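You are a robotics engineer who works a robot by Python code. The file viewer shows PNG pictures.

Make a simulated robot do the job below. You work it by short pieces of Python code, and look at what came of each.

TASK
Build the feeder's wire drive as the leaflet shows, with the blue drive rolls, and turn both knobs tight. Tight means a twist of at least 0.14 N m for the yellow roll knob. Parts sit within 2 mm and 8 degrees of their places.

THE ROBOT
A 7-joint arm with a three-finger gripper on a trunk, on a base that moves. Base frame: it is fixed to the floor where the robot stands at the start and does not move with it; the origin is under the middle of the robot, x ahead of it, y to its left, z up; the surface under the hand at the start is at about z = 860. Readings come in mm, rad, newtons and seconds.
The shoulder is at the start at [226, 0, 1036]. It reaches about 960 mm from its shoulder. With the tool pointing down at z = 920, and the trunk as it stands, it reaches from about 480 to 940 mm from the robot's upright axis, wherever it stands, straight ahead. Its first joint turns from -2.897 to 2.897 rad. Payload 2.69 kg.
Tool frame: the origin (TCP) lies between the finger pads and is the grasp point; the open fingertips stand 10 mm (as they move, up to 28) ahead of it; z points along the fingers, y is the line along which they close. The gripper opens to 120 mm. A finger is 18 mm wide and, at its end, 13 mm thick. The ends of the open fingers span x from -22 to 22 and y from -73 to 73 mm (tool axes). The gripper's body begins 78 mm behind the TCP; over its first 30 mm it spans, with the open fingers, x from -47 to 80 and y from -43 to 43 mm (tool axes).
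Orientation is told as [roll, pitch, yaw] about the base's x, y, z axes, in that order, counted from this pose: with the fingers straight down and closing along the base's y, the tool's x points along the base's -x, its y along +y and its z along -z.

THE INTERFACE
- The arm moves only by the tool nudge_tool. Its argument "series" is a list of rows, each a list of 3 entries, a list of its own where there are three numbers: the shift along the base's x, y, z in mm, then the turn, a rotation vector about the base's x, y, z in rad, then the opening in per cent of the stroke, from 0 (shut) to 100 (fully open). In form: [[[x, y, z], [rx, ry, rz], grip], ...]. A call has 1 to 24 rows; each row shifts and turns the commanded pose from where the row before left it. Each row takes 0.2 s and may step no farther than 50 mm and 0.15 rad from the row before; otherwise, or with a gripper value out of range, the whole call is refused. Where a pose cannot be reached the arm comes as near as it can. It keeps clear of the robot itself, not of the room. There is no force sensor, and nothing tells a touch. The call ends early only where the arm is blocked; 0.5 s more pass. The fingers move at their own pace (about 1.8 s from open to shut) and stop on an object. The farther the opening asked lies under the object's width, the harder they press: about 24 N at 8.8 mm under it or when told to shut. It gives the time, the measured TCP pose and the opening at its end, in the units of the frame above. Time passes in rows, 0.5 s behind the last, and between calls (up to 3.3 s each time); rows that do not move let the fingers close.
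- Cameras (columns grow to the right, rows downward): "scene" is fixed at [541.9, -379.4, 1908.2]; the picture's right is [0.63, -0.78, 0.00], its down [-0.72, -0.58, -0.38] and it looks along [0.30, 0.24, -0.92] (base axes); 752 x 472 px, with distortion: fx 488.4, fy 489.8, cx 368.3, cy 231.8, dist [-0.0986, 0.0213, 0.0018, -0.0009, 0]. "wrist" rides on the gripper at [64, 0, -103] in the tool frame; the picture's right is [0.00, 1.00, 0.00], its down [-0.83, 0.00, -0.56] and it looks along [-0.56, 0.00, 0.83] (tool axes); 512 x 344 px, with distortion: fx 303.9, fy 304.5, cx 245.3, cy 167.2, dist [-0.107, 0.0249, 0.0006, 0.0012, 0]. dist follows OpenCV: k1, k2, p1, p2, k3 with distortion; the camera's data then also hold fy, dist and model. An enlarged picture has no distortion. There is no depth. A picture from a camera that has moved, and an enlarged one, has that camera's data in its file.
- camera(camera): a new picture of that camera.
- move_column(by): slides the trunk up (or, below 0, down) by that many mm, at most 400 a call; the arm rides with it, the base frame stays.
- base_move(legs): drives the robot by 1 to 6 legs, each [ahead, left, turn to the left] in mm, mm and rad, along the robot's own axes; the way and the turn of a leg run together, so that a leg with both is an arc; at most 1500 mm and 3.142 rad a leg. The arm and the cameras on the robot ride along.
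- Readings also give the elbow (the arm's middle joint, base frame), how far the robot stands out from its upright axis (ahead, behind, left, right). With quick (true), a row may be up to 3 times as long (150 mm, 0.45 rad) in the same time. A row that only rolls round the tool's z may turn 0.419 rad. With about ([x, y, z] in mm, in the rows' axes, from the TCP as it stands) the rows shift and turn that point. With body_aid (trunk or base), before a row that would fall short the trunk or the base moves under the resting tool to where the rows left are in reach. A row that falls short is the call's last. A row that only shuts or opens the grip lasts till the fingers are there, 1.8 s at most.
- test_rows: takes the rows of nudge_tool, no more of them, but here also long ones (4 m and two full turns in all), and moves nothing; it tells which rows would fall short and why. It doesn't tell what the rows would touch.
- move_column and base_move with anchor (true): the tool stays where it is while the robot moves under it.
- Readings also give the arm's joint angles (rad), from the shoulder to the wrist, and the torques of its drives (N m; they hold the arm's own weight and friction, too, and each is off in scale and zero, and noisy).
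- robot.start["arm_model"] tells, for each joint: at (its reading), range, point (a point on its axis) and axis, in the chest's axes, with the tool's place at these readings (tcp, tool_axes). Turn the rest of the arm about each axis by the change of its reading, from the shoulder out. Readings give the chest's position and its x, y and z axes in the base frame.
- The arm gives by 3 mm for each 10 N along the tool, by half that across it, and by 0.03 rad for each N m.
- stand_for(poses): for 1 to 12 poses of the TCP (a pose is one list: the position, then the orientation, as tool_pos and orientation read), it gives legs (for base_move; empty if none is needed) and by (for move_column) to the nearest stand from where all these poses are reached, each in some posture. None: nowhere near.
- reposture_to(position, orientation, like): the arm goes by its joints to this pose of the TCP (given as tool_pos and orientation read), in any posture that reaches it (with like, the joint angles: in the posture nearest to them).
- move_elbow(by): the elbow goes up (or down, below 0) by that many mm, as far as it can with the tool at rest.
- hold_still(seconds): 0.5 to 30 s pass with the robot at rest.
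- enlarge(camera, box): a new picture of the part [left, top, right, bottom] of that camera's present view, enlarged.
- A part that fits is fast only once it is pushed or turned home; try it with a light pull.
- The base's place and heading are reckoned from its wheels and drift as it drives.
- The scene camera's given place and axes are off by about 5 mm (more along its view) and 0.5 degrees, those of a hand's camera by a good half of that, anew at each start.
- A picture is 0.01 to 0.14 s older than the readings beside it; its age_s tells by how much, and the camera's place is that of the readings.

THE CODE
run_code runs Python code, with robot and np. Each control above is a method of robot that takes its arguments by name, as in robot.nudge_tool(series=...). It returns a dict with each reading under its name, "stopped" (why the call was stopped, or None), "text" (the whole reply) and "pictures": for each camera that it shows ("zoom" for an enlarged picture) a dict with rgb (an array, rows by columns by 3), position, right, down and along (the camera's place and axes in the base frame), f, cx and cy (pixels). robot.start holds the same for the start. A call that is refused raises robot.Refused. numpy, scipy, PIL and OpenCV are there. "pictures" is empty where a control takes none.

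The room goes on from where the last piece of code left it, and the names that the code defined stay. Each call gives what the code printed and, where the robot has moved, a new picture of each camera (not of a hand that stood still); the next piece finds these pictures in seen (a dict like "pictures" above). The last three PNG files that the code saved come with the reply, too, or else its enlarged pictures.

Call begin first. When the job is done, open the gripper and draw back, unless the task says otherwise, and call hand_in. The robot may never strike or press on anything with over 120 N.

Request:
begin()

```text
The code runs in /workdir/runs/start0.
time: 0.0
tool_pos: [716.9, 259.9, 999.8]
orientation: [-0.002, 0.0, 0.003]
width: 120.4
joint angles: [0.213, 1.688, -1.176, 1.433, -1.503, 1.976, -1.885]
joint torques: [0.53, 19.59, 7.92, -0.51, 0.16, -0.02, -0.02]
elbow: [580.8, -44.1, 1092.5]
trunk travel left (down, up): [-613.0, 0.0]
robot x, y, heading: [-1.4, -0.8, 0.005]
stands out: [763.0, 306.0, 341.0, 306.0]
chest position: [126.7, 0.5, 1036.8]
chest axes: [[1.0, 0.0, 0.0], [0.0, 1.0, 0.0], [0.0, 0.0, 1.0]]
at 0 s; pictures: scene, wrist
```

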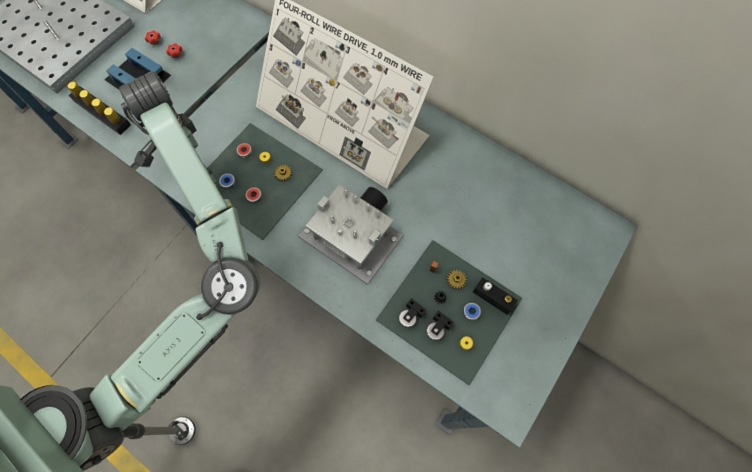

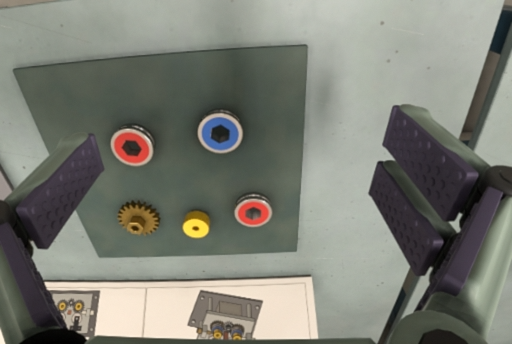

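```python
from PIL import Image
import cv2
print(robot.start.keys())
print(robot.start['arm_model'])
def sv(p,name):
    Image.fromarray(np.asarray(p['rgb']).astype(np.uint8)).save(name)
r=robot.enlarge(camera='scene',box=[250,0,440,190]); sv(r['pictures']['zoom'],'a.png')
print({k:v for k,v in r['pictures']['zoom'].items() if k!='rgb'}, r['pictures']['zoom']['rgb'].shape)
r=robot.enlarge(camera='scene',box=[290,175,410,290]); sv(r['pictures']['zoom'],'b.png')
r=robot.enlarge(camera='scene',box=[380,240,530,380]); sv(r['pictures']['zoom'],'c.png')
```

```text
dict_keys(['stopped', 'text', 'time', 'tool_pos', 'orientation', 'width', 'joint angles', 'joint torques', 'elbow', 'trunk travel left (down, up)', 'robot x, y, heading', 'stands out', 'chest position', 'chest axes', 'pictures', 'arm_model'])
{'at': [0.21258, 1.68738, -1.17618, 1.43222, -1.50238, 1.97536, -1.88565], 'range': [[-2.86234, 2.86234], [-1.15192, 2.16421], [-2.56563, 2.56563], [0.03491, 2.56563], [-2.86234, 2.86234], [-2.00713, 2.00713], [-3.00197, 3.00197]], 'point': [[100.0, 0.0, 100.0], [100.0, 0.0, 0.0], [204.9, -22.6, 12.6], [454.8, -43.3, 55.3], [520.7, 45.7, 102.9], [590.2, 259.7, 199.4], [590.2, 259.7, 129.4]], 'axis': [[0.0, 0.0, -1.0], [-0.2109, -0.9775, 0.0], [0.9709, -0.2095, 0.1163], [-0.186, -0.3531, 0.9169], [0.2838, 0.8741, 0.3942], [-0.9512, 0.3086, 0.0004], [-0.0002, 0.0008, -1.0]], 'slides': [False, False, False, False, False, False, False], 'tcp': [590.1, 259.8, -36.0], 'tool_axes': [[-1.0, -0.0012, 0.0002], [-0.0012, 1.0, 0.0008], [-0.0002, 0.0008, -1.0]]}
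{'position': array([ 541.9, -379.4, 1908.2]), 'right': array([ 0.6259, -0.7799,  0.    ]), 'down': array([-0.7201, -0.5779, -0.384 ]), 'along': array([ 0.2995,  0.2404, -0.9233]), 'f': 1171.9, 'cx': 433.5, 'cy': 571.6, 'age_s': 0.073} (472, 752, 3)
at 0 s; pictures: a.png, b.png, c.png
```

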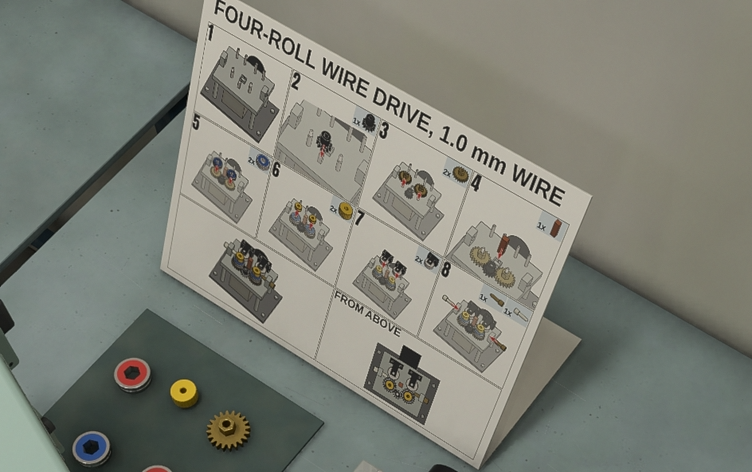

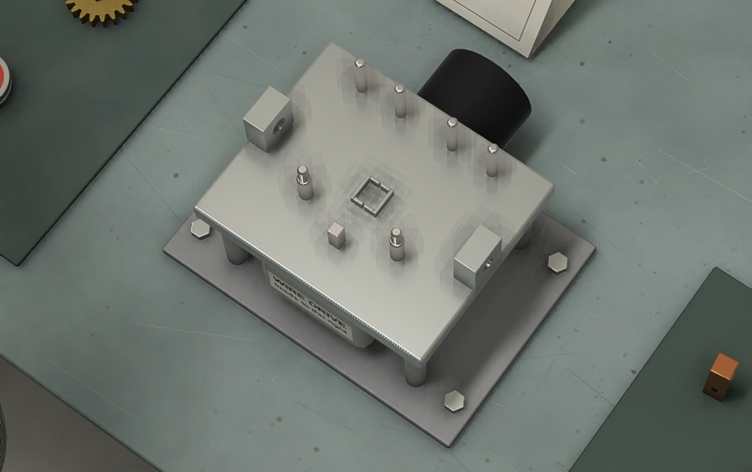

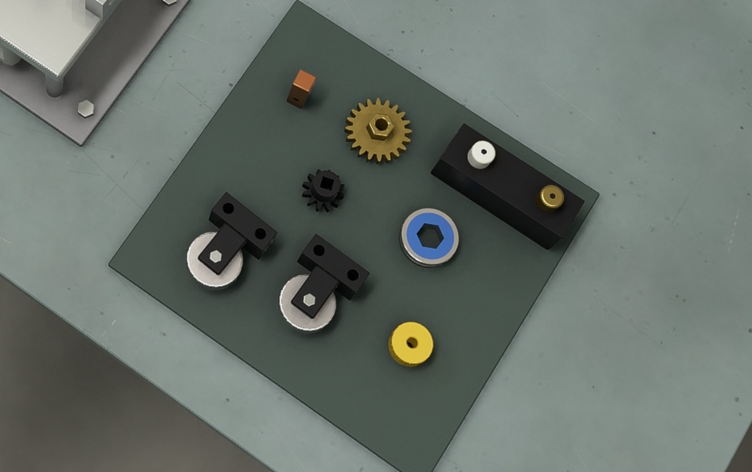

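```python
r=robot.enlarge(camera='scene',box=[265,5,365,75]); sv(r['pictures']['zoom'],'a.png')
r=robot.enlarge(camera='scene',box=[335,45,435,115]); sv(r['pictures']['zoom'],'b.png')
r=robot.enlarge(camera='scene',box=[255,55,355,135]); sv(r['pictures']['zoom'],'c.png')
```

```text
at 0 s; pictures: a.png, b.png, c.png
```

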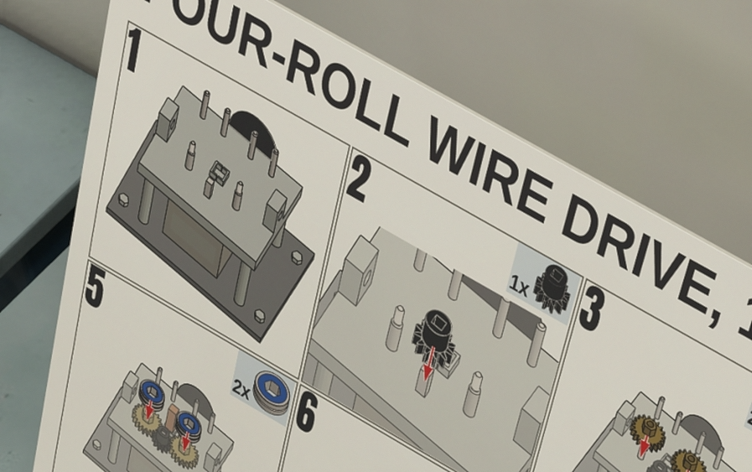

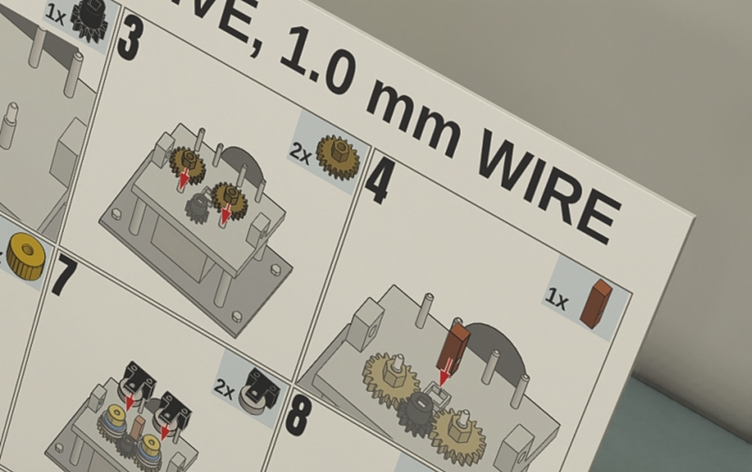

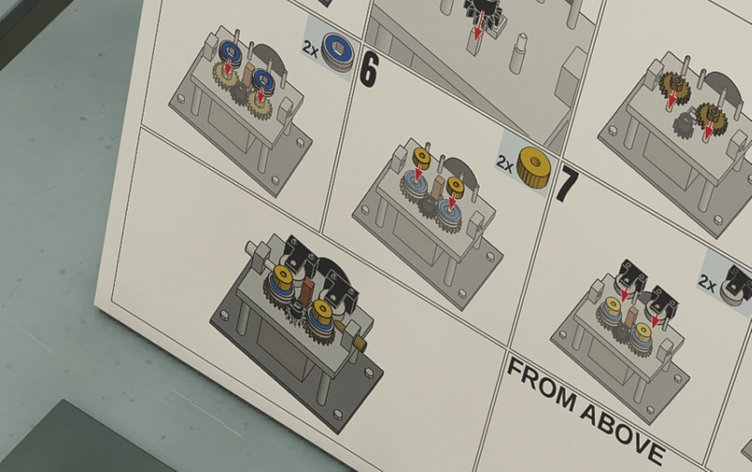

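```python
r=robot.enlarge(camera='scene',box=[325,90,425,160]); sv(r['pictures']['zoom'],'a.png')
r=robot.enlarge(camera='scene',box=[315,120,395,180]); sv(r['pictures']['zoom'],'b.png')
r=robot.enlarge(camera='scene',box=[205,125,315,215]); sv(r['pictures']['zoom'],'c.png')
```

```text
at 0 s; pictures: a.png, b.png, c.png
```

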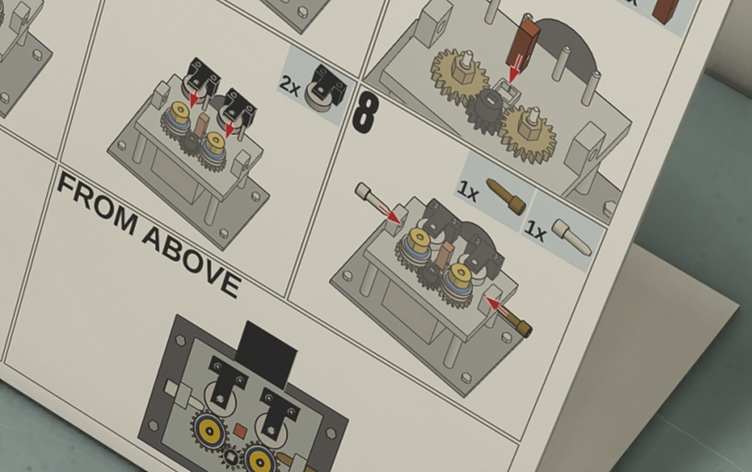

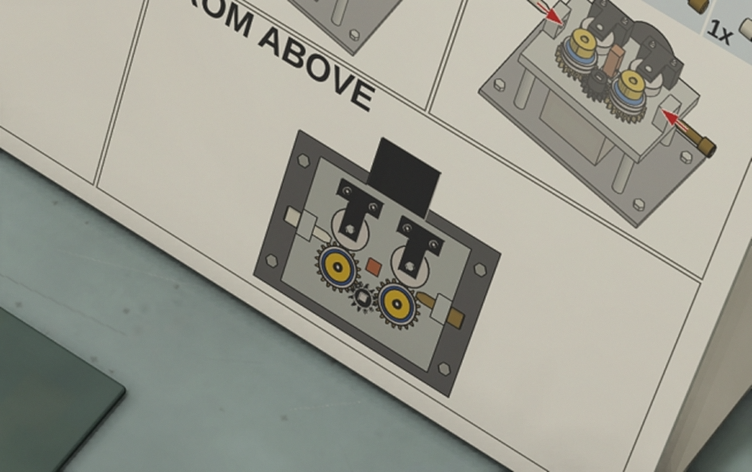

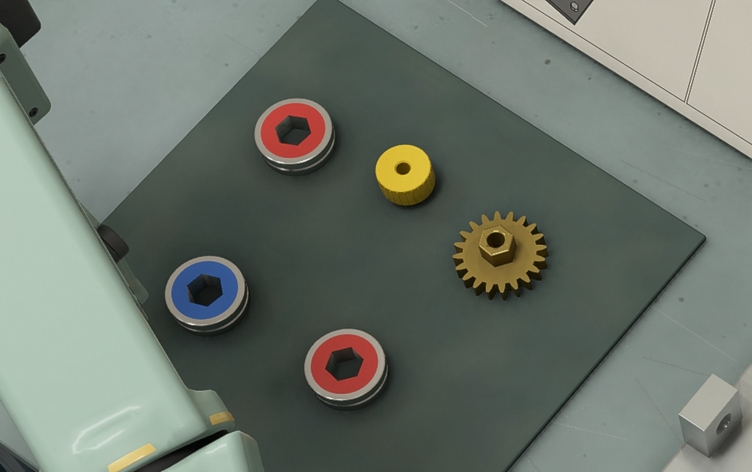

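```python
import pickle
from scipy.spatial.transform import Rotation as Rot
from scipy.optimize import least_squares
np.set_printoptions(precision=3, suppress=True, linewidth=160)
R0=np.diag([-1.,1,-1])
def Rof(o): return Rot.from_euler('xyz',o).as_matrix()@R0
def oof(R): return Rot.from_matrix(R@R0.T).as_euler('xyz')
sp=robot.start['pictures']
for k in sp: print(k,{a:b for a,b in sp[k].items() if a!='rgb'})
def Kd(p):
    K=np.array([[p['f'],0,p['cx']],[0,p.get('fy',p['f']),p['cy']],[0,0,1.]])
    d=np.array(p.get('dist',[0,0,0,0,0]),float)
    return K,d
def ray(p,u,v):
    K,d=Kd(p)
    n=cv2.undistortPoints(np.array([[[u,v]]],float),K,d)[0,0]
    r=n[0]*np.array(p['right'])+n[1]*np.array(p['down'])+np.array(p['along'])
    return np.array(p['position'],float), r/np.linalg.norm(r)
def onz(p,u,v,z):
    o,r=ray(p,u,v); return o+r*(z-o[2])/r[2]
S=sp['scene']
for n,(u,v,z) in dict(blueL=(227,181,872),gearL=(283,172,868),knobL=(264,157,875),red1=(244,149,872),red2=(253,194,872),
  cu=(434,265,880),gearR=(456,279,868),pin=(440,297,875),blueR=(472,311,872),knobR=(466,343,875),arm1=(408,317,875),arm2=(436,330,875),white=(488,286,900),brass=(508,298,900),
  sock=(349,223,925),c1=(304,225,925),c2=(342,186,925),c3=(392,221,925),c4=(361,263,925),leafL=(256,107,860),leafR=(387,188,860),tabl=(520,446,860),tabl2=(637,227,860)).items():
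    print(n,onz(S,u,v,z))
```

```text
scene {'position': array([ 541.9, -379.4, 1908.2]), 'right': array([ 0.626, -0.78 ,  0.   ]), 'down': array([-0.72 , -0.578, -0.384]), 'along': array([ 0.299,  0.24 , -0.923]), 'f': 488.4, 'cx': 368.3, 'cy': 231.8, 'fy': 489.8, 'dist': array([-0.099,  0.021,  0.002, -0.001,  0.   ]), 'model': 'radial', 'age_s': 0.073}
wrist {'position': array([ 652.5,  258.3, 1103.6]), 'right': array([-0.006,  1.   , -0.001]), 'down': array([0.831, 0.005, 0.556]), 'along': array([ 0.556,  0.003, -0.831]), 'f': 303.9, 'cx': 245.3, 'cy': 167.2, 'fy': 304.5, 'dist': array([-0.107,  0.025,  0.001,  0.001,  0.   ]), 'model': 'radial', 'age_s': 0.026}
blueL [767.559 240.93  872.   ]
gearL [872.052 152.636 868.   ]
knobL [871.601 214.81  875.   ]
red1 [858.136 272.259 872.   ]
red2 [781.835 166.276 872.   ]
cu [ 904.725 -275.428  880.   ]
gearR [ 913.12  -331.874  868.   ]
pin [ 855.269 -328.205  875.   ]
blueR [ 874.281 -400.832  872.   ]
knobR [ 808.654 -429.727  875.   ]
arm1 [ 776.6   -300.132  875.   ]
arm2 [ 791.447 -363.662  875.   ]
white [ 932.098 -396.627  900.   ]
brass [ 936.863 -445.283  900.   ]
sock [850.578 -77.262 925.   ]
c1 [785.053  -3.153 925.   ]
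c2 [911.097  -6.465 925.   ]
c3 [ 913.519 -148.023  925.   ]
c4 [ 795.307 -156.109  925.   ]
leafL [974.034 346.83  860.   ]
leafR [999.422 -70.156 860.   ]
tabl [ 710.504 -635.944  860.   ]
tabl2 [1297.538 -603.234  860.   ]
at 0 s; pictures: none, as the robot has not moved
```

```python
poses=[[767,241,870,0,0,0],[872,215,870,0,0,0],[937,-445,900,0,0,0],[937,-445,1020,0,0,0],[776,-300,870,0,0,0],[850,-77,940,0,0,0],[850,-170,940,-0.8,0,1.57],[850,20,940,0.8,0,1.57]]
for ps in (poses[:6],poses):
    try:
        r=robot.stand_for(poses=ps); print(r['text'])
    except Exception as e: print(e)
r=robot.enlarge(camera='scene',box=[0,280,300,472]); sv(r['pictures']['zoom'],'a.png')
r=robot.enlarge(camera='wrist',box=[100,100,290,250]); sv(r['pictures']['zoom'],'b.png')
print({k:v for k,v in r['pictures']['zoom'].items() if k!='rgb'}, r['pictures']['zoom']['rgb'].shape)
print(r.keys()); print(r['text'])
```

```text
legs: [[300.0, -150.0, 0.0]]
by: 0.0
legs: [[225.0, -150.0, 0.0]]
by: -100.0
{'position': array([ 652.5,  258.3, 1103.6]), 'right': array([-0.006,  1.   , -0.001]), 'down': array([0.831, 0.005, 0.556]), 'along': array([ 0.556,  0.003, -0.831]), 'f': 678.9, 'cx': 373.4, 'cy': 154.7, 'age_s': 0.026} (346, 512, 3)
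dict_keys(['stopped', 'text', '2.23 times; it has an f, cx and cy of its own', 'pictures'])
2.23 times; it has an f, cx and cy of its own
at 0 s; pictures: scene, wrist, a.png, b.png
```

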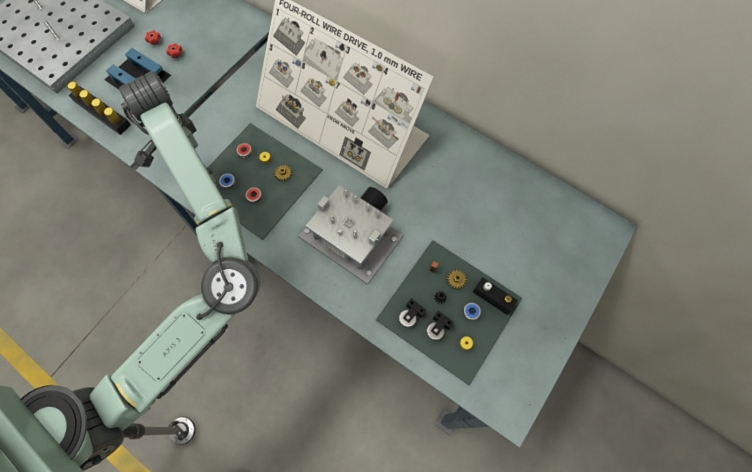

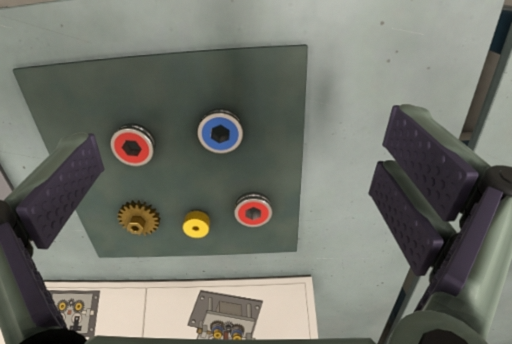

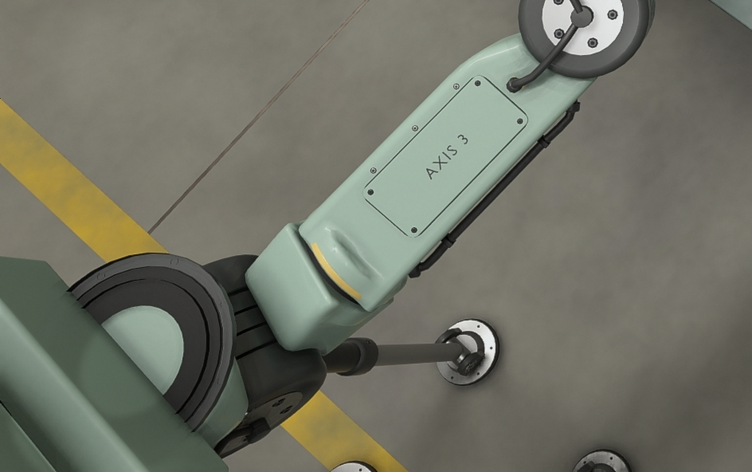

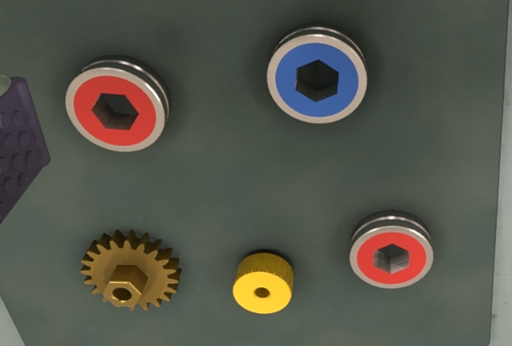

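```python
ST={'grip':100.0}
LOG=[]
def upd(r):
    ST['p']=np.array(r['tool_pos'],float); ST['o']=np.array(r['orientation'],float); ST['R']=Rof(ST['o']); ST['w']=r['width']; ST['q']=np.array(r['joint angles']); ST['tau']=np.array(r['joint torques']); ST['r']=r
    LOG.append((r['time'],ST['p'].copy(),ST['o'].copy(),ST['w'],ST['q'].copy(),ST['tau'].copy()))
    if r.get('stopped'): print('STOPPED',r['stopped'])
    return r
upd(robot.start)
def show(t=''): print(t,'p',ST['p'],'o',ST['o'],'w',ST['w'],'q',ST['q'],'tau',ST['tau'])
r=upd(robot.nudge_tool(series=[[[-30,-20,8],[0,0,0],100]]*5)); print(r['text'])
r=upd(robot.base_move(legs=[[225,-110,0]])); print(r['text'])
```

```text
time: 1.5
tool_pos: [566.1, 159.9, 1038.8]
orientation: [0.002, -0.006, 0.001]
width: 120.4
joint angles: [0.656, 1.888, -1.091, 2.016, -1.066, 1.833, -1.637]
joint torques: [0.49, 13.24, 6.56, -4.43, 0.2, 0.06, -0.07]
elbow: [509.0, -180.9, 1165.4]
joints allow a turn about the tool's z of: [4.712, -1.396]
trunk travel left (down, up): [-613.0, 0.0]
robot x, y, heading: [-1.4, -0.8, 0.005]
stands out: [613.0, 306.0, 306.0, 306.0]
chest position: [126.6, 0.7, 1037.1]
chest axes: [[1.0, 0.0001, -0.0002], [-0.0001, 1.0, -0.0001], [0.0002, 0.0001, 1.0]]
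time: 3.7
tool_pos: [792.0, 50.0, 1039.6]
orientation: [-0.001, -0.001, 0.001]
width: 120.4
joint angles: [0.653, 1.888, -1.094, 2.011, -1.065, 1.836, -1.639]
joint torques: [1.09, 12.41, 6.62, -4.73, 0.0, -0.04, -0.11]
elbow: [736.9, -294.3, 1165.9]
trunk travel left (down, up): [-614.0, -1.0]
robot x, y, heading: [229.3, -110.4, -0.002]
stands out: [614.0, 306.0, 306.0, 306.0]
chest position: [352.3, -110.2, 1037.0]
chest axes: [[1.0, -0.0001, 0.0002], [0.0001, 1.0, -0.0001], [-0.0002, 0.0001, 1.0]]
at 4 s; pictures: scene, wrist
```

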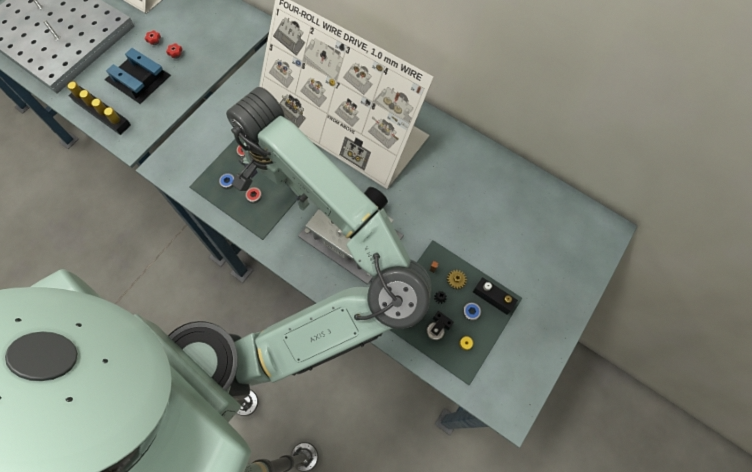

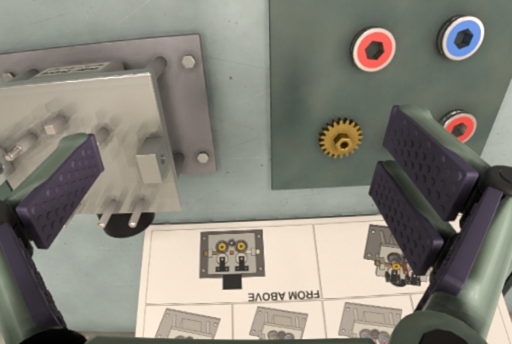

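```python
CMD={'p':np.array([792.0,50.0,1039.6]),'R':Rof([0,0,0])}
def rows_to(p,R,grip,step=25,astep=0.12,frm=None,minrows=1):
    p0,Rc=(CMD['p'],CMD['R']) if frm is None else frm
    d=np.array(p,float)-p0; rv=Rot.from_matrix(R@Rc.T).as_rotvec()
    n=int(max(minrows,np.ceil(np.linalg.norm(d)/step-1e-9),np.ceil(np.linalg.norm(rv)/astep-1e-9)))
    return [[(d/n).tolist(),(rv/n).tolist(),float(grip)] for _ in range(n)]
def send(rows):
    for i in range(0,len(rows),24):
        ch=rows[i:i+24]
        r=upd(robot.nudge_tool(series=ch))
        for a in ch:
            CMD['p']=CMD['p']+np.array(a[0]); CMD['R']=Rot.from_rotvec(a[1]).as_matrix()@CMD['R']; ST['grip']=a[2]
        if r.get('stopped'):
            print(r['text']); raise RuntimeError('stopped')
    return r
def goto(p=None,o=None,grip=None,step=25,astep=0.12,R=None,wait=0,minrows=1):
    p=CMD['p'] if p is None else np.array(p,float)
    if R is None: R=CMD['R'] if o is None else Rof(o)
    g=ST['grip'] if grip is None else grip
    return send(rows_to(p,R,g,step,astep,minrows=minrows)+[[[0,0,0],[0,0,0],float(g)]]*wait)
def err(): return ST['p']-CMD['p'], Rot.from_matrix(ST['R']@CMD['R'].T).as_rotvec()
def rep(t=''):
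    e,a=err(); print(t,'cmd',CMD['p'],oof(CMD['R']),'err',e,a,'w',ST['w'],'tau',ST['tau'],'elb',ST['r']['elbow'])
def zoom(box,cam='wrist'):
    p=robot.enlarge(camera=cam,box=[float(b) for b in box])['pictures']['zoom']; p=dict(p)
    p['tp']=ST['p'].copy(); p['tR']=ST['R'].copy(); p['cp']=CMD['p'].copy(); p['cR']=CMD['R'].copy()
    return p
def snap(cam='wrist'):
    p=dict(robot.camera(camera=cam)['pictures'][cam])
    p['tp']=ST['p'].copy(); p['tR']=ST['R'].copy(); p['cp']=CMD['p'].copy(); p['cR']=CMD['R'].copy()
    return p
r=goto([815,-77,1030],wait=1); rep(); print(r['pictures'].keys())
r=robot.hold_still(seconds=0.5); upd(r); rep()
z=zoom([130,30,360,184]); sv(z,'a.png')
z=zoom([250,190,480,344]); sv(z,'b.png')
```

```text
cmd [ 815.  -77. 1030.] [0. 0. 0.] err [-0.1 -0.5 -0.7] [-0.001 -0.001  0.001] w 120.4 tau [ 0.41 12.56  6.87 -4.54  0.08 -0.1  -0.04] elb [659.0, -383.0, 1151.1]
dict_keys([])
 cmd [ 815.  -77. 1030.] [0. 0. 0.] err [-0.1 -0.5 -0.7] [-0.001 -0.001  0.001] w 120.4 tau [ 0.5  12.77  7.16 -4.4   0.12 -0.03 -0.04] elb [659.0, -383.0, 1151.1]
at 7 s; pictures: scene, wrist, a.png, b.png
```

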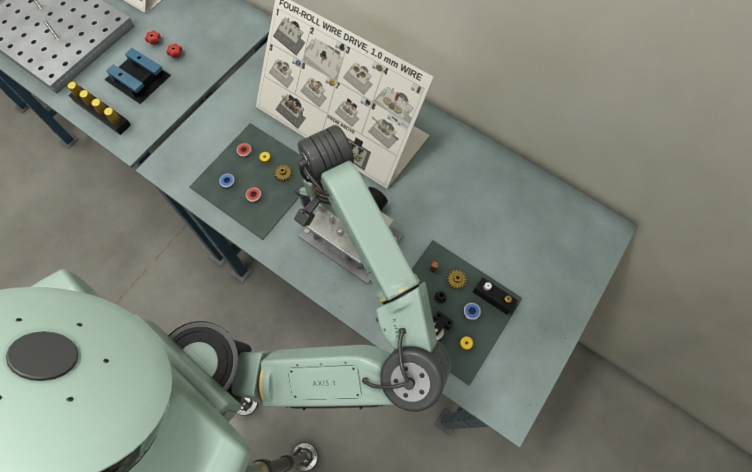

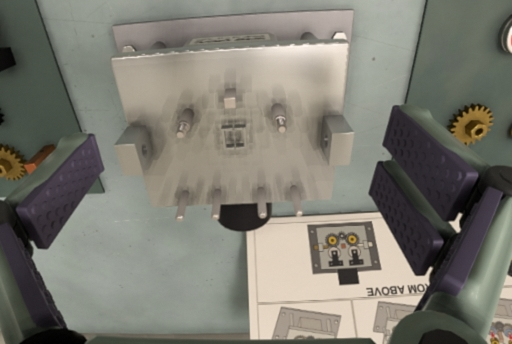

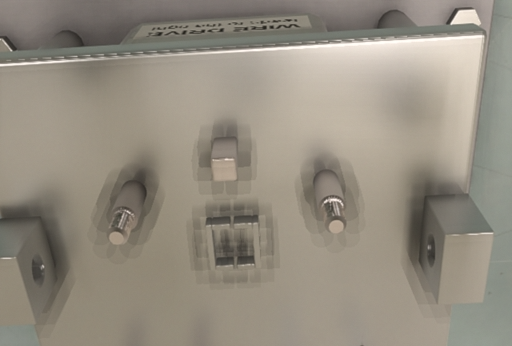

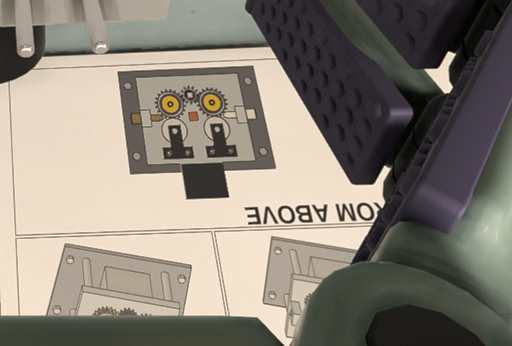

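```python
def proj(p,X):
    X=np.atleast_2d(np.array(X,float))-np.array(p['position'],float)
    M=np.array([p['right'],p['down'],p['along']],float)
    c=X@M.T
    K,d=Kd(p)
    return cv2.projectPoints(c,np.zeros(3),np.zeros(3),K,d)[0][:,0,:]
def big(p,name,rot=True,s=2):
    im=Image.fromarray(np.asarray(p['rgb']).astype(np.uint8))
    im=im.resize((im.width*s,im.height*s),Image.BICUBIC)
    if rot: im=im.rotate(180)
    im.save(name)
r=goto([730,-77,985],[0,-0.3,0],wait=1); rep()
w=snap()
print(proj(w,[[805,-80,890],[1010,40,920]]))
u,v=proj(w,[805,-80,890])[0]
z=zoom([u-80,v-54,u+80,v+54]); big(z,'a.png')
```

```text
cmd [730. -77. 985.] [ 0.  -0.3  0. ] err [ 0.5  0.7 -0.1] [-0.003  0.003 -0.001] w 120.4 tau [ 0.15  9.58  4.4  -5.94 -0.34 -0.04 -0.12] elb [598.1, -425.7, 1140.7]
[[242.288 127.505]
 [337.413 263.316]]
at 8 s; pictures: scene, wrist, a.png
```

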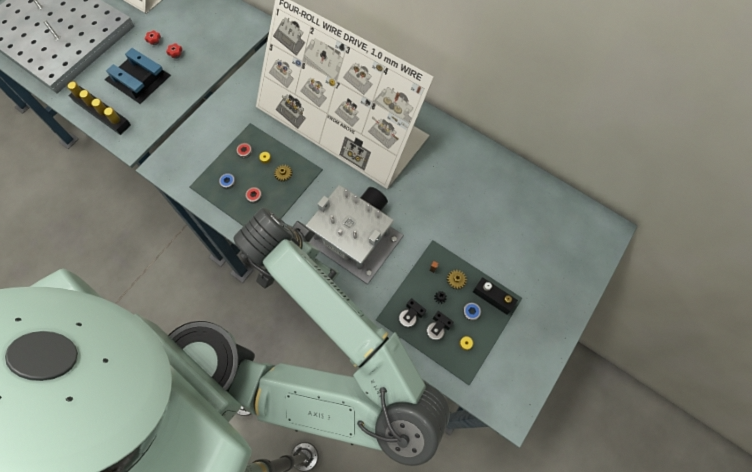

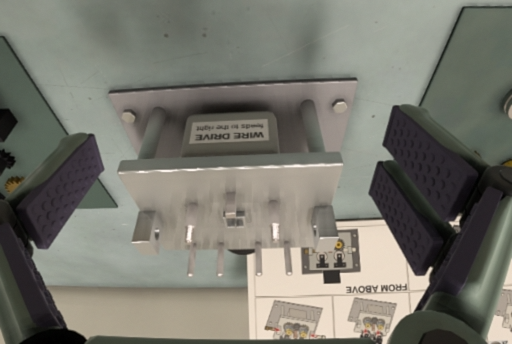

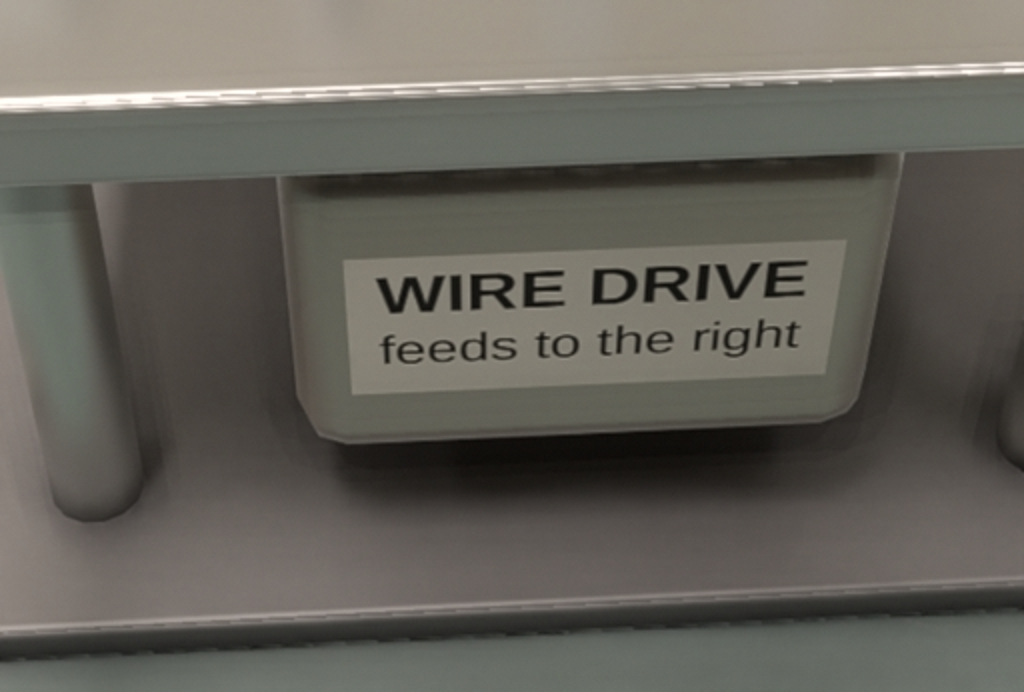

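```python
goto([730,-77,1080],[0,-0.3,0])
r=goto([790,130,1090],[0,-0.5,0],wait=1); rep()
w=snap(); big(w,'a.png')
```

```text
cmd [ 790.  130. 1090.] [ 0.  -0.5  0. ] err [-0.5 -0.9  0.3] [-0.003  0.001 -0.001] w 120.4 tau [ 0.55 10.49  6.59 -5.83 -0.77 -0.06 -0.05] elb [739.6, -219.6, 1226.2]
at 12 s; pictures: scene, wrist, a.png
```

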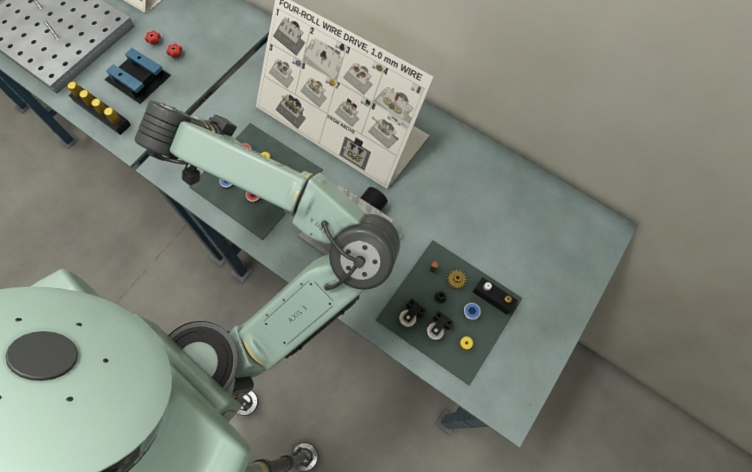

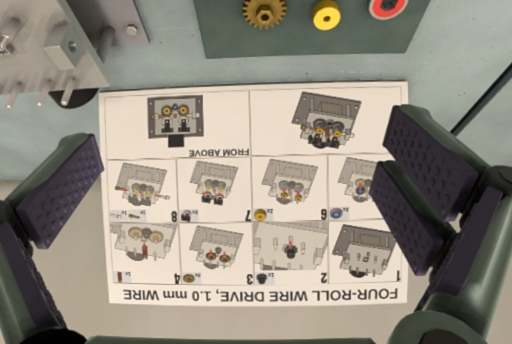

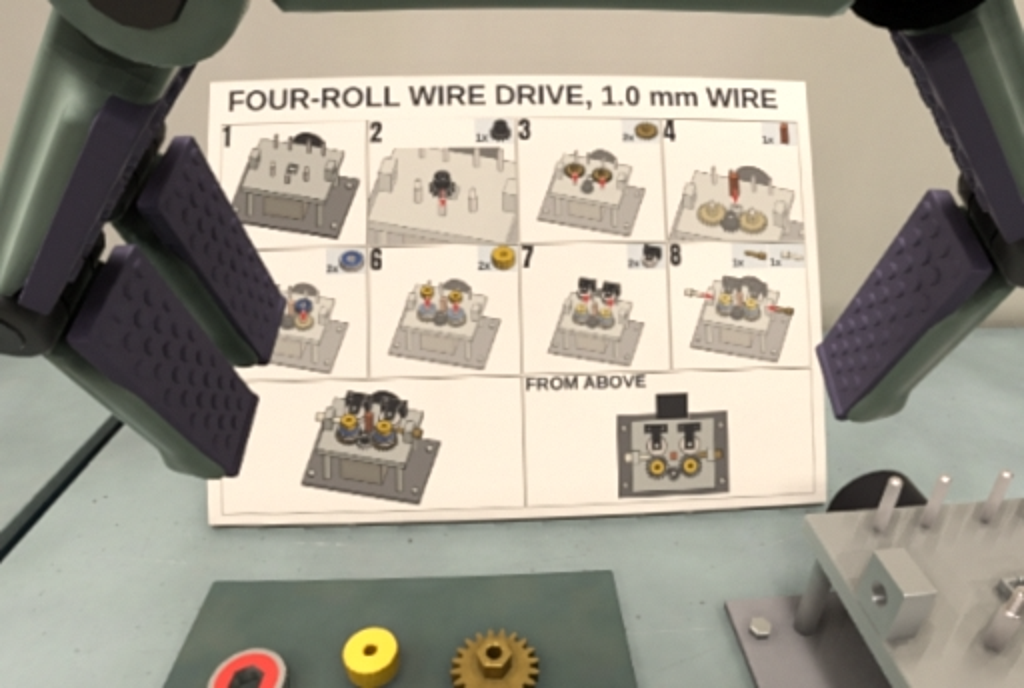

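```python
def mosaic(ps,name,rot=True,cols=2,s=1.0):
    ims=[Image.fromarray(np.asarray(p['rgb'] if isinstance(p,dict) else p).astype(np.uint8)) for p in ps]
    if rot: ims=[i.rotate(180) for i in ims]
    if s!=1: ims=[i.resize((int(i.width*s),int(i.height*s)),Image.BICUBIC) for i in ims]
    W=max(i.width for i in ims);H=max(i.height for i in ims)
    M=Image.new('RGB',(W*cols,H*((len(ims)+cols-1)//cols)))
    for k,i in enumerate(ims): M.paste(i,((k%cols)*W,(k//cols)*H))
    M.save(name)
def zc(u,v,m=6):
    hw=256/m; hh=172/m
    u=min(max(u,hw),512-hw); v=min(max(v,hh),344-hh)
    return zoom([u-hw,v-hh,u+hw,v+hh])
mosaic([zc(176,120,5.5),zc(326,120,5),zc(143,252,5.5),zc(143,192,5.5)],'a.png',s=1.5)
mosaic([zc(288,252,5.5),zc(215,252,5.5),zc(288,190,5.5),zc(215,190,5.5)],'b.png',s=1.5)
```

```text
at 12 s; pictures: a.png, b.png
```

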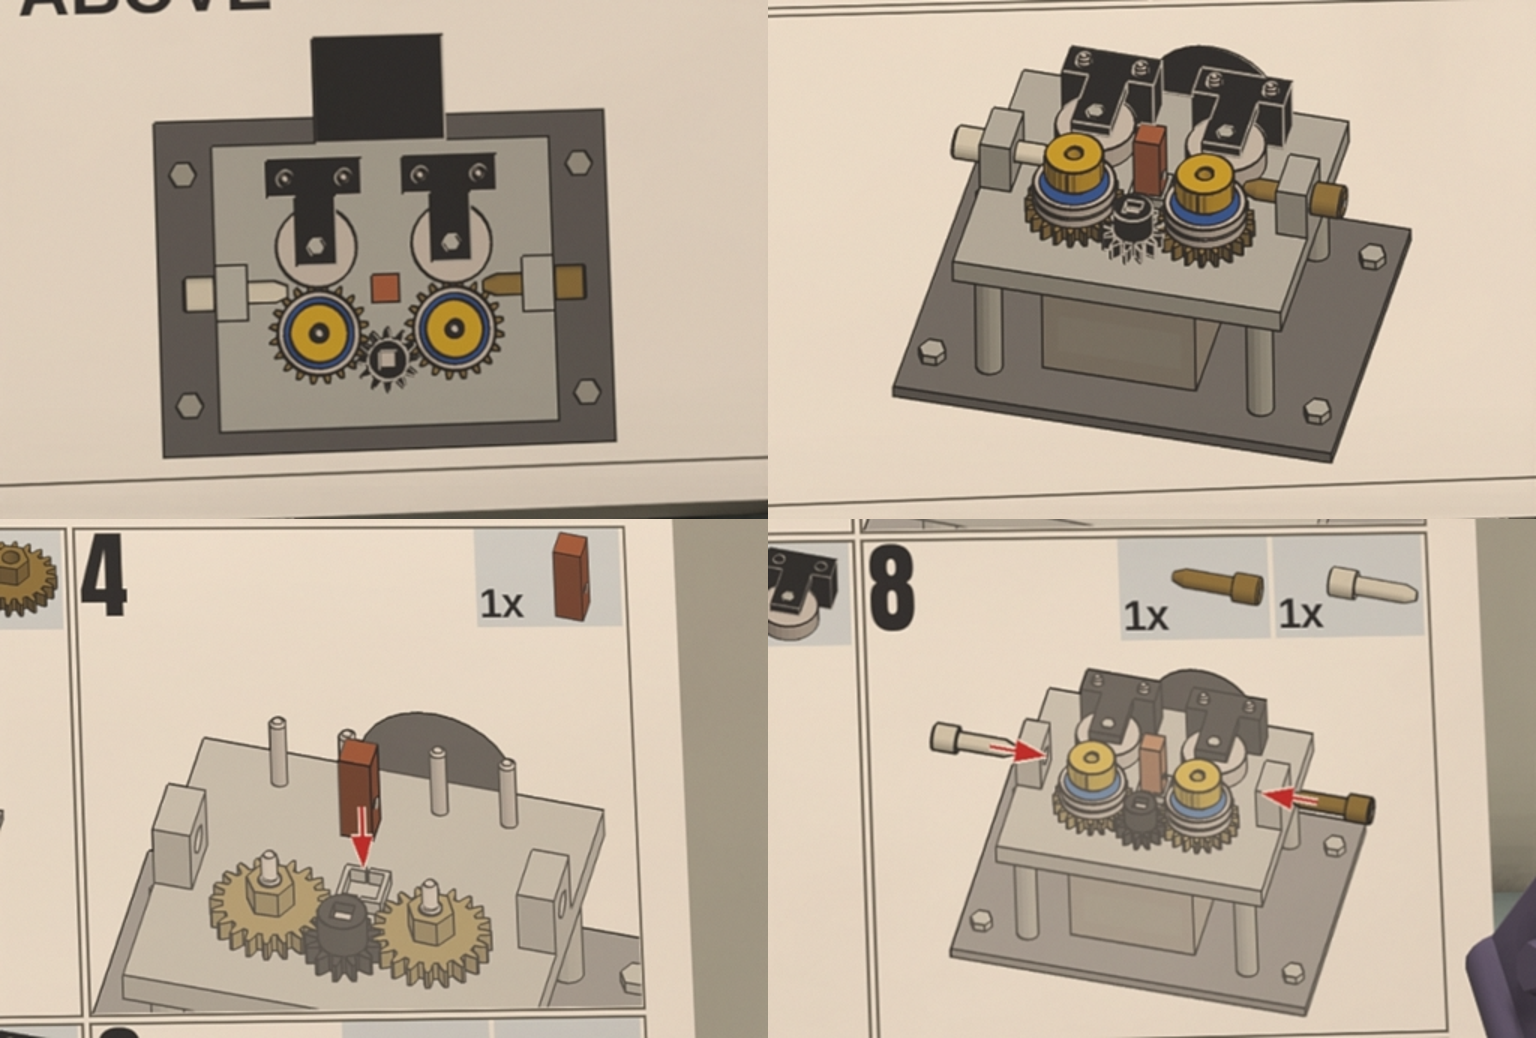

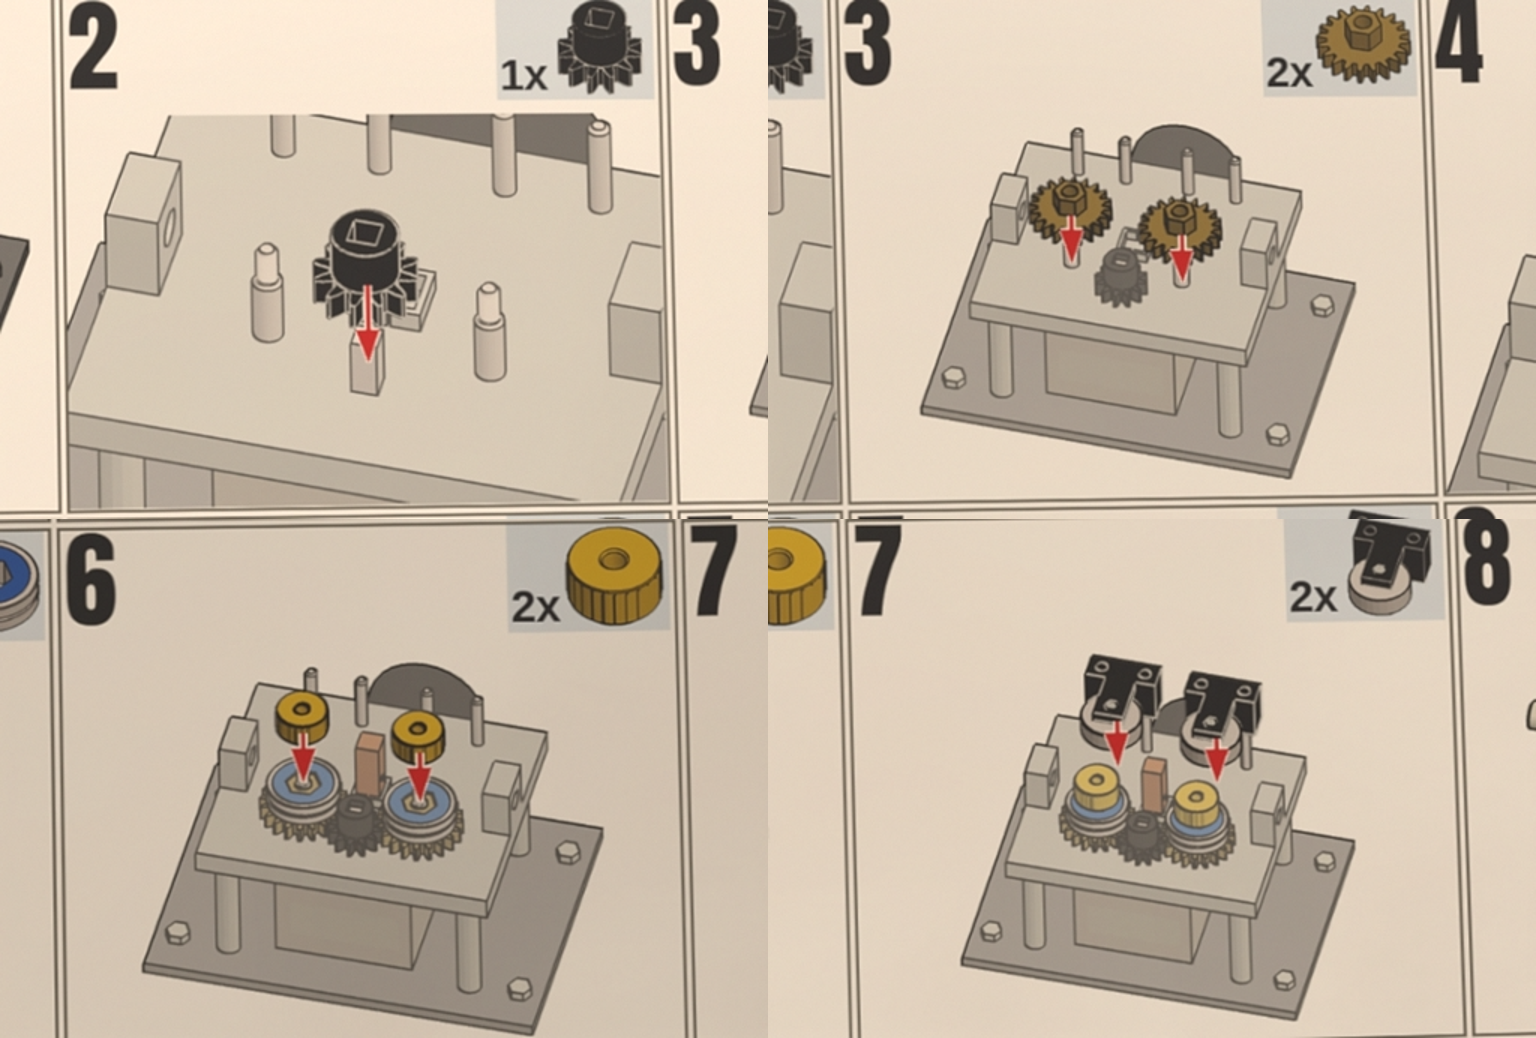

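```python
CAMP=np.array([64.,0,-103]); 
w=snap()
Mc=np.array([w['right'],w['down'],w['along']]); print((Mc@ST['R']), ST['R'].T@(np.array(w['position'])-ST['p']))
FE=dict(blueL=[767.5,241,872],red1=[858,272,872],red2=[782,166,872],knobL=[871.6,214.8,875])
CAL=[]
def zw(X,m=5,w=None):
    w=w or snap()
    u,v=proj(w,X)[0]
    if not(5<u<507 and 5<v<339): return None
    return zc(u,v,m)
def calview():
    w=snap(); d={'w':w}
    for k,X in FE.items():
        dist=np.linalg.norm(np.array(X)-w['position'])
        d[k]=zw(X,min(6,dist/48),w)
    CAL.append(d); return d
goto([790,220,1020],[0,0,0],wait=1); rep()
d=calview()
mosaic([d[k] for k in FE],'a.png')
```

```text
[[ 0.005  1.    -0.001]
 [-0.831  0.003 -0.556]
 [-0.556  0.004  0.831]] [  63.715   -0.608 -102.714]
 cmd [ 790.  220. 1020.] [0. 0. 0.] err [-1.   0.6  0.3] [-0.006  0.001 -0.001] w 120.4 tau [ 0.43 15.51  8.35 -3.2   0.01 -0.1  -0.02] elb [788.2, -131.7, 1168.8]
at 13 s; pictures: scene, wrist, a.png
```

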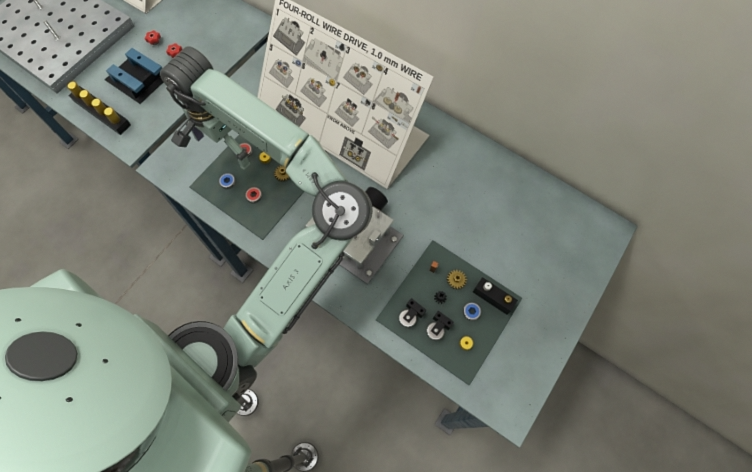

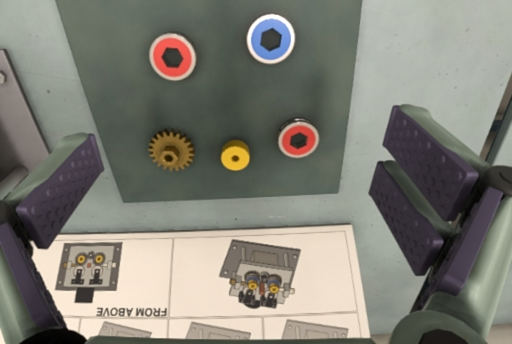

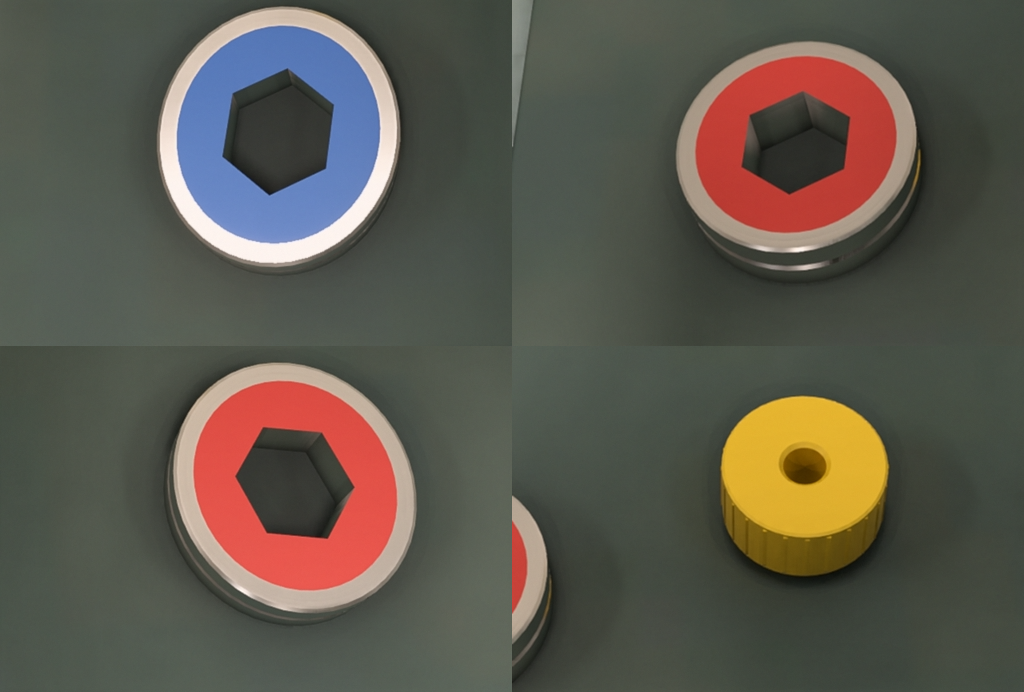

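```python
views=[([780,210,960],[0,0,0]),([770,200,950],[0,0,0.6]),([800,190,960],[0,0,1.2]),([815,170,990],[0,0,1.6]),([800,200,980],[0.25,0,0.5]),([780,210,960],[0,0.25,0]),([770,220,950],[0,-0.25,0]),
([790,230,950],[0,0,-0.6]),([810,250,970],[0,0,-1.2]),([800,230,980],[-0.25,0,-0.5]),([800,215,930],[0,0,0]),([740,215,1000],[0,0,0])]
for p,o in views:
    goto(p,o,wait=2); rep(); d=calview()
    w=d['w']; print('   rel',ST['R'].T@(np.array(w['position'])-ST['p']),CMD['R'].T@(np.array(w['position'])-CMD['p']), ST['q'][6])
mosaic([d['w'] for d in CAL[1:]],'a.png',cols=4,s=0.6)
```

```text
cmd [780. 210. 960.] [0. 0. 0.] err [-0.9 -0.5  0.8] [-0.003 -0.001 -0.003] w 120.4 tau [ 0.24 14.5   8.1  -3.36 -0.01 -0.06 -0.08] elb [796.1, -145.4, 1143.8]
   rel [  63.1      0.501 -103.065] [  64.1    0.5 -103.8] -1.428
 cmd [770. 200. 950.] [0.  0.  0.6] err [ 0.7 -0.2 -0.5] [ 0.002 -0.002  0.005] w 120.4 tau [ 0.09 15.57  8.25 -3.19  0.17 -0.01  0.01] elb [798.5, -152.6, 1119.2]
   rel [  64.772   -0.586 -104.595] [  64.617   -1.471 -103.9  ] -1.988
 cmd [800. 190. 960.] [0.  0.  1.2] err [0.1 0.1 1.4] [0.004 0.004 0.   ] w 120.4 tau [-0.06 15.99  8.16 -2.67  0.08 -0.04 -0.03] elb [802.7, -162.5, 1115.5]
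   rel [  64.086   -1.626 -103.338] [  64.164   -2.2   -104.6  ] -2.674
 cmd [815. 170. 990.] [0.  0.  1.6] err [-3.2  2.6 -3.7] [ 0.002 -0.001 -0.053] w 120.4 tau [-0.02 16.83  7.36 -2.01  0.2   0.08 -0.02] elb [808.1, -153.1, 1067.4]
   rel [  64.222    0.363 -103.829] [  61.622    7.002 -100.   ] -3.016
 cmd [800. 200. 980.] [0.25 0.   0.5 ] err [-3.1  4.2 -2.1] [-0.007  0.01  -0.055] w 120.4 tau [ 0.26 14.59  8.57 -2.95  0.4  -0.29 -0.12] elb [797.8, -195.8, 1109.0]
   rel [  65.391   -0.74  -102.541] [ 66.228   7.606 -99.099] -1.981
 cmd [780. 210. 960.] [-0.    0.25 -0.  ] err [-3.7  2.3 -4.3] [-0.014 -0.002 -0.058] w 120.4 tau [ 0.53 15.54  8.52 -2.61  0.35 -0.15 -0.14] elb [798.0, -144.8, 1137.6]
   rel [  63.99    -0.78  -104.386] [ 66.614   5.2   -99.203] -1.491
 cmd [770. 220. 950.] [-0.   -0.25  0.  ] err [-4.1  3.  -3.2] [ 0.013  0.003 -0.057] w 120.4 tau [ 0.38 13.66  8.01 -4.41 -0.18  0.05 -0.08] elb [786.9, -129.5, 1172.7]
   rel [  63.905   -1.091 -102.869] [  68.35     5.8   -100.948] -1.204
 cmd [790. 230. 950.] [-0.   0.  -0.6] err [-3.7  3.5 -4.7] [ 0.004  0.001 -0.058] w 120.4 tau [ 0.36 16.14  8.16 -3.69  0.17  0.06 -0.07] elb [792.6, -127.1, 1155.7]
   rel [  62.789   -0.453 -104.314] [ 67.445   3.656 -99.8  ] -0.803
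 cmd [810. 250. 970.] [ 0.   0.  -1.2] err [-3.9  4.5 -3. ] [-0.     0.004 -0.056] w 120.4 tau [ 0.98 17.41  8.48 -3.44 -0.05 -0.03 -0.04] elb [789.9, -105.0, 1163.5]
   rel [  63.157   -0.915 -103.234] [  68.59     1.024 -100.3  ] -0.267
 cmd [800. 230. 980.] [-0.25  0.   -0.5 ] err [-4.   2.  -4.3] [-0.009 -0.012 -0.053] w 120.4 tau [ 0.98 18.61  8.15 -3.09  0.26  0.26 -0.02] elb [791.4, -71.2, 1159.7]
   rel [  63.81    -0.044 -103.837] [ 68.319   4.627 -99.539] -0.984
 cmd [800. 215. 930.] [0. 0. 0.] err [-3.1  2.4 -4. ] [-0.003 -0.004 -0.056] w 120.4 tau [ 0.56 15.13  8.8  -3.17  0.16  0.05 -0.05] elb [802.7, -139.2, 1115.6]
   rel [  64.737   -1.161 -104.457] [  68.2    5.2 -100.2] -1.395
 cmd [ 740.  215. 1000.] [ 0.  0. -0.] err [-3.2  2.2 -3.8] [-0.003 -0.003 -0.058] w 120.4 tau [ 0.46 13.98  7.81 -3.66  0.19  0.   -0.13] elb [791.9, -129.7, 1154.7]
   rel [  65.855   -2.849 -102.99 ] [ 69.4   3.5 -99. ] -1.257
at 32 s; pictures: scene, wrist, a.png
```

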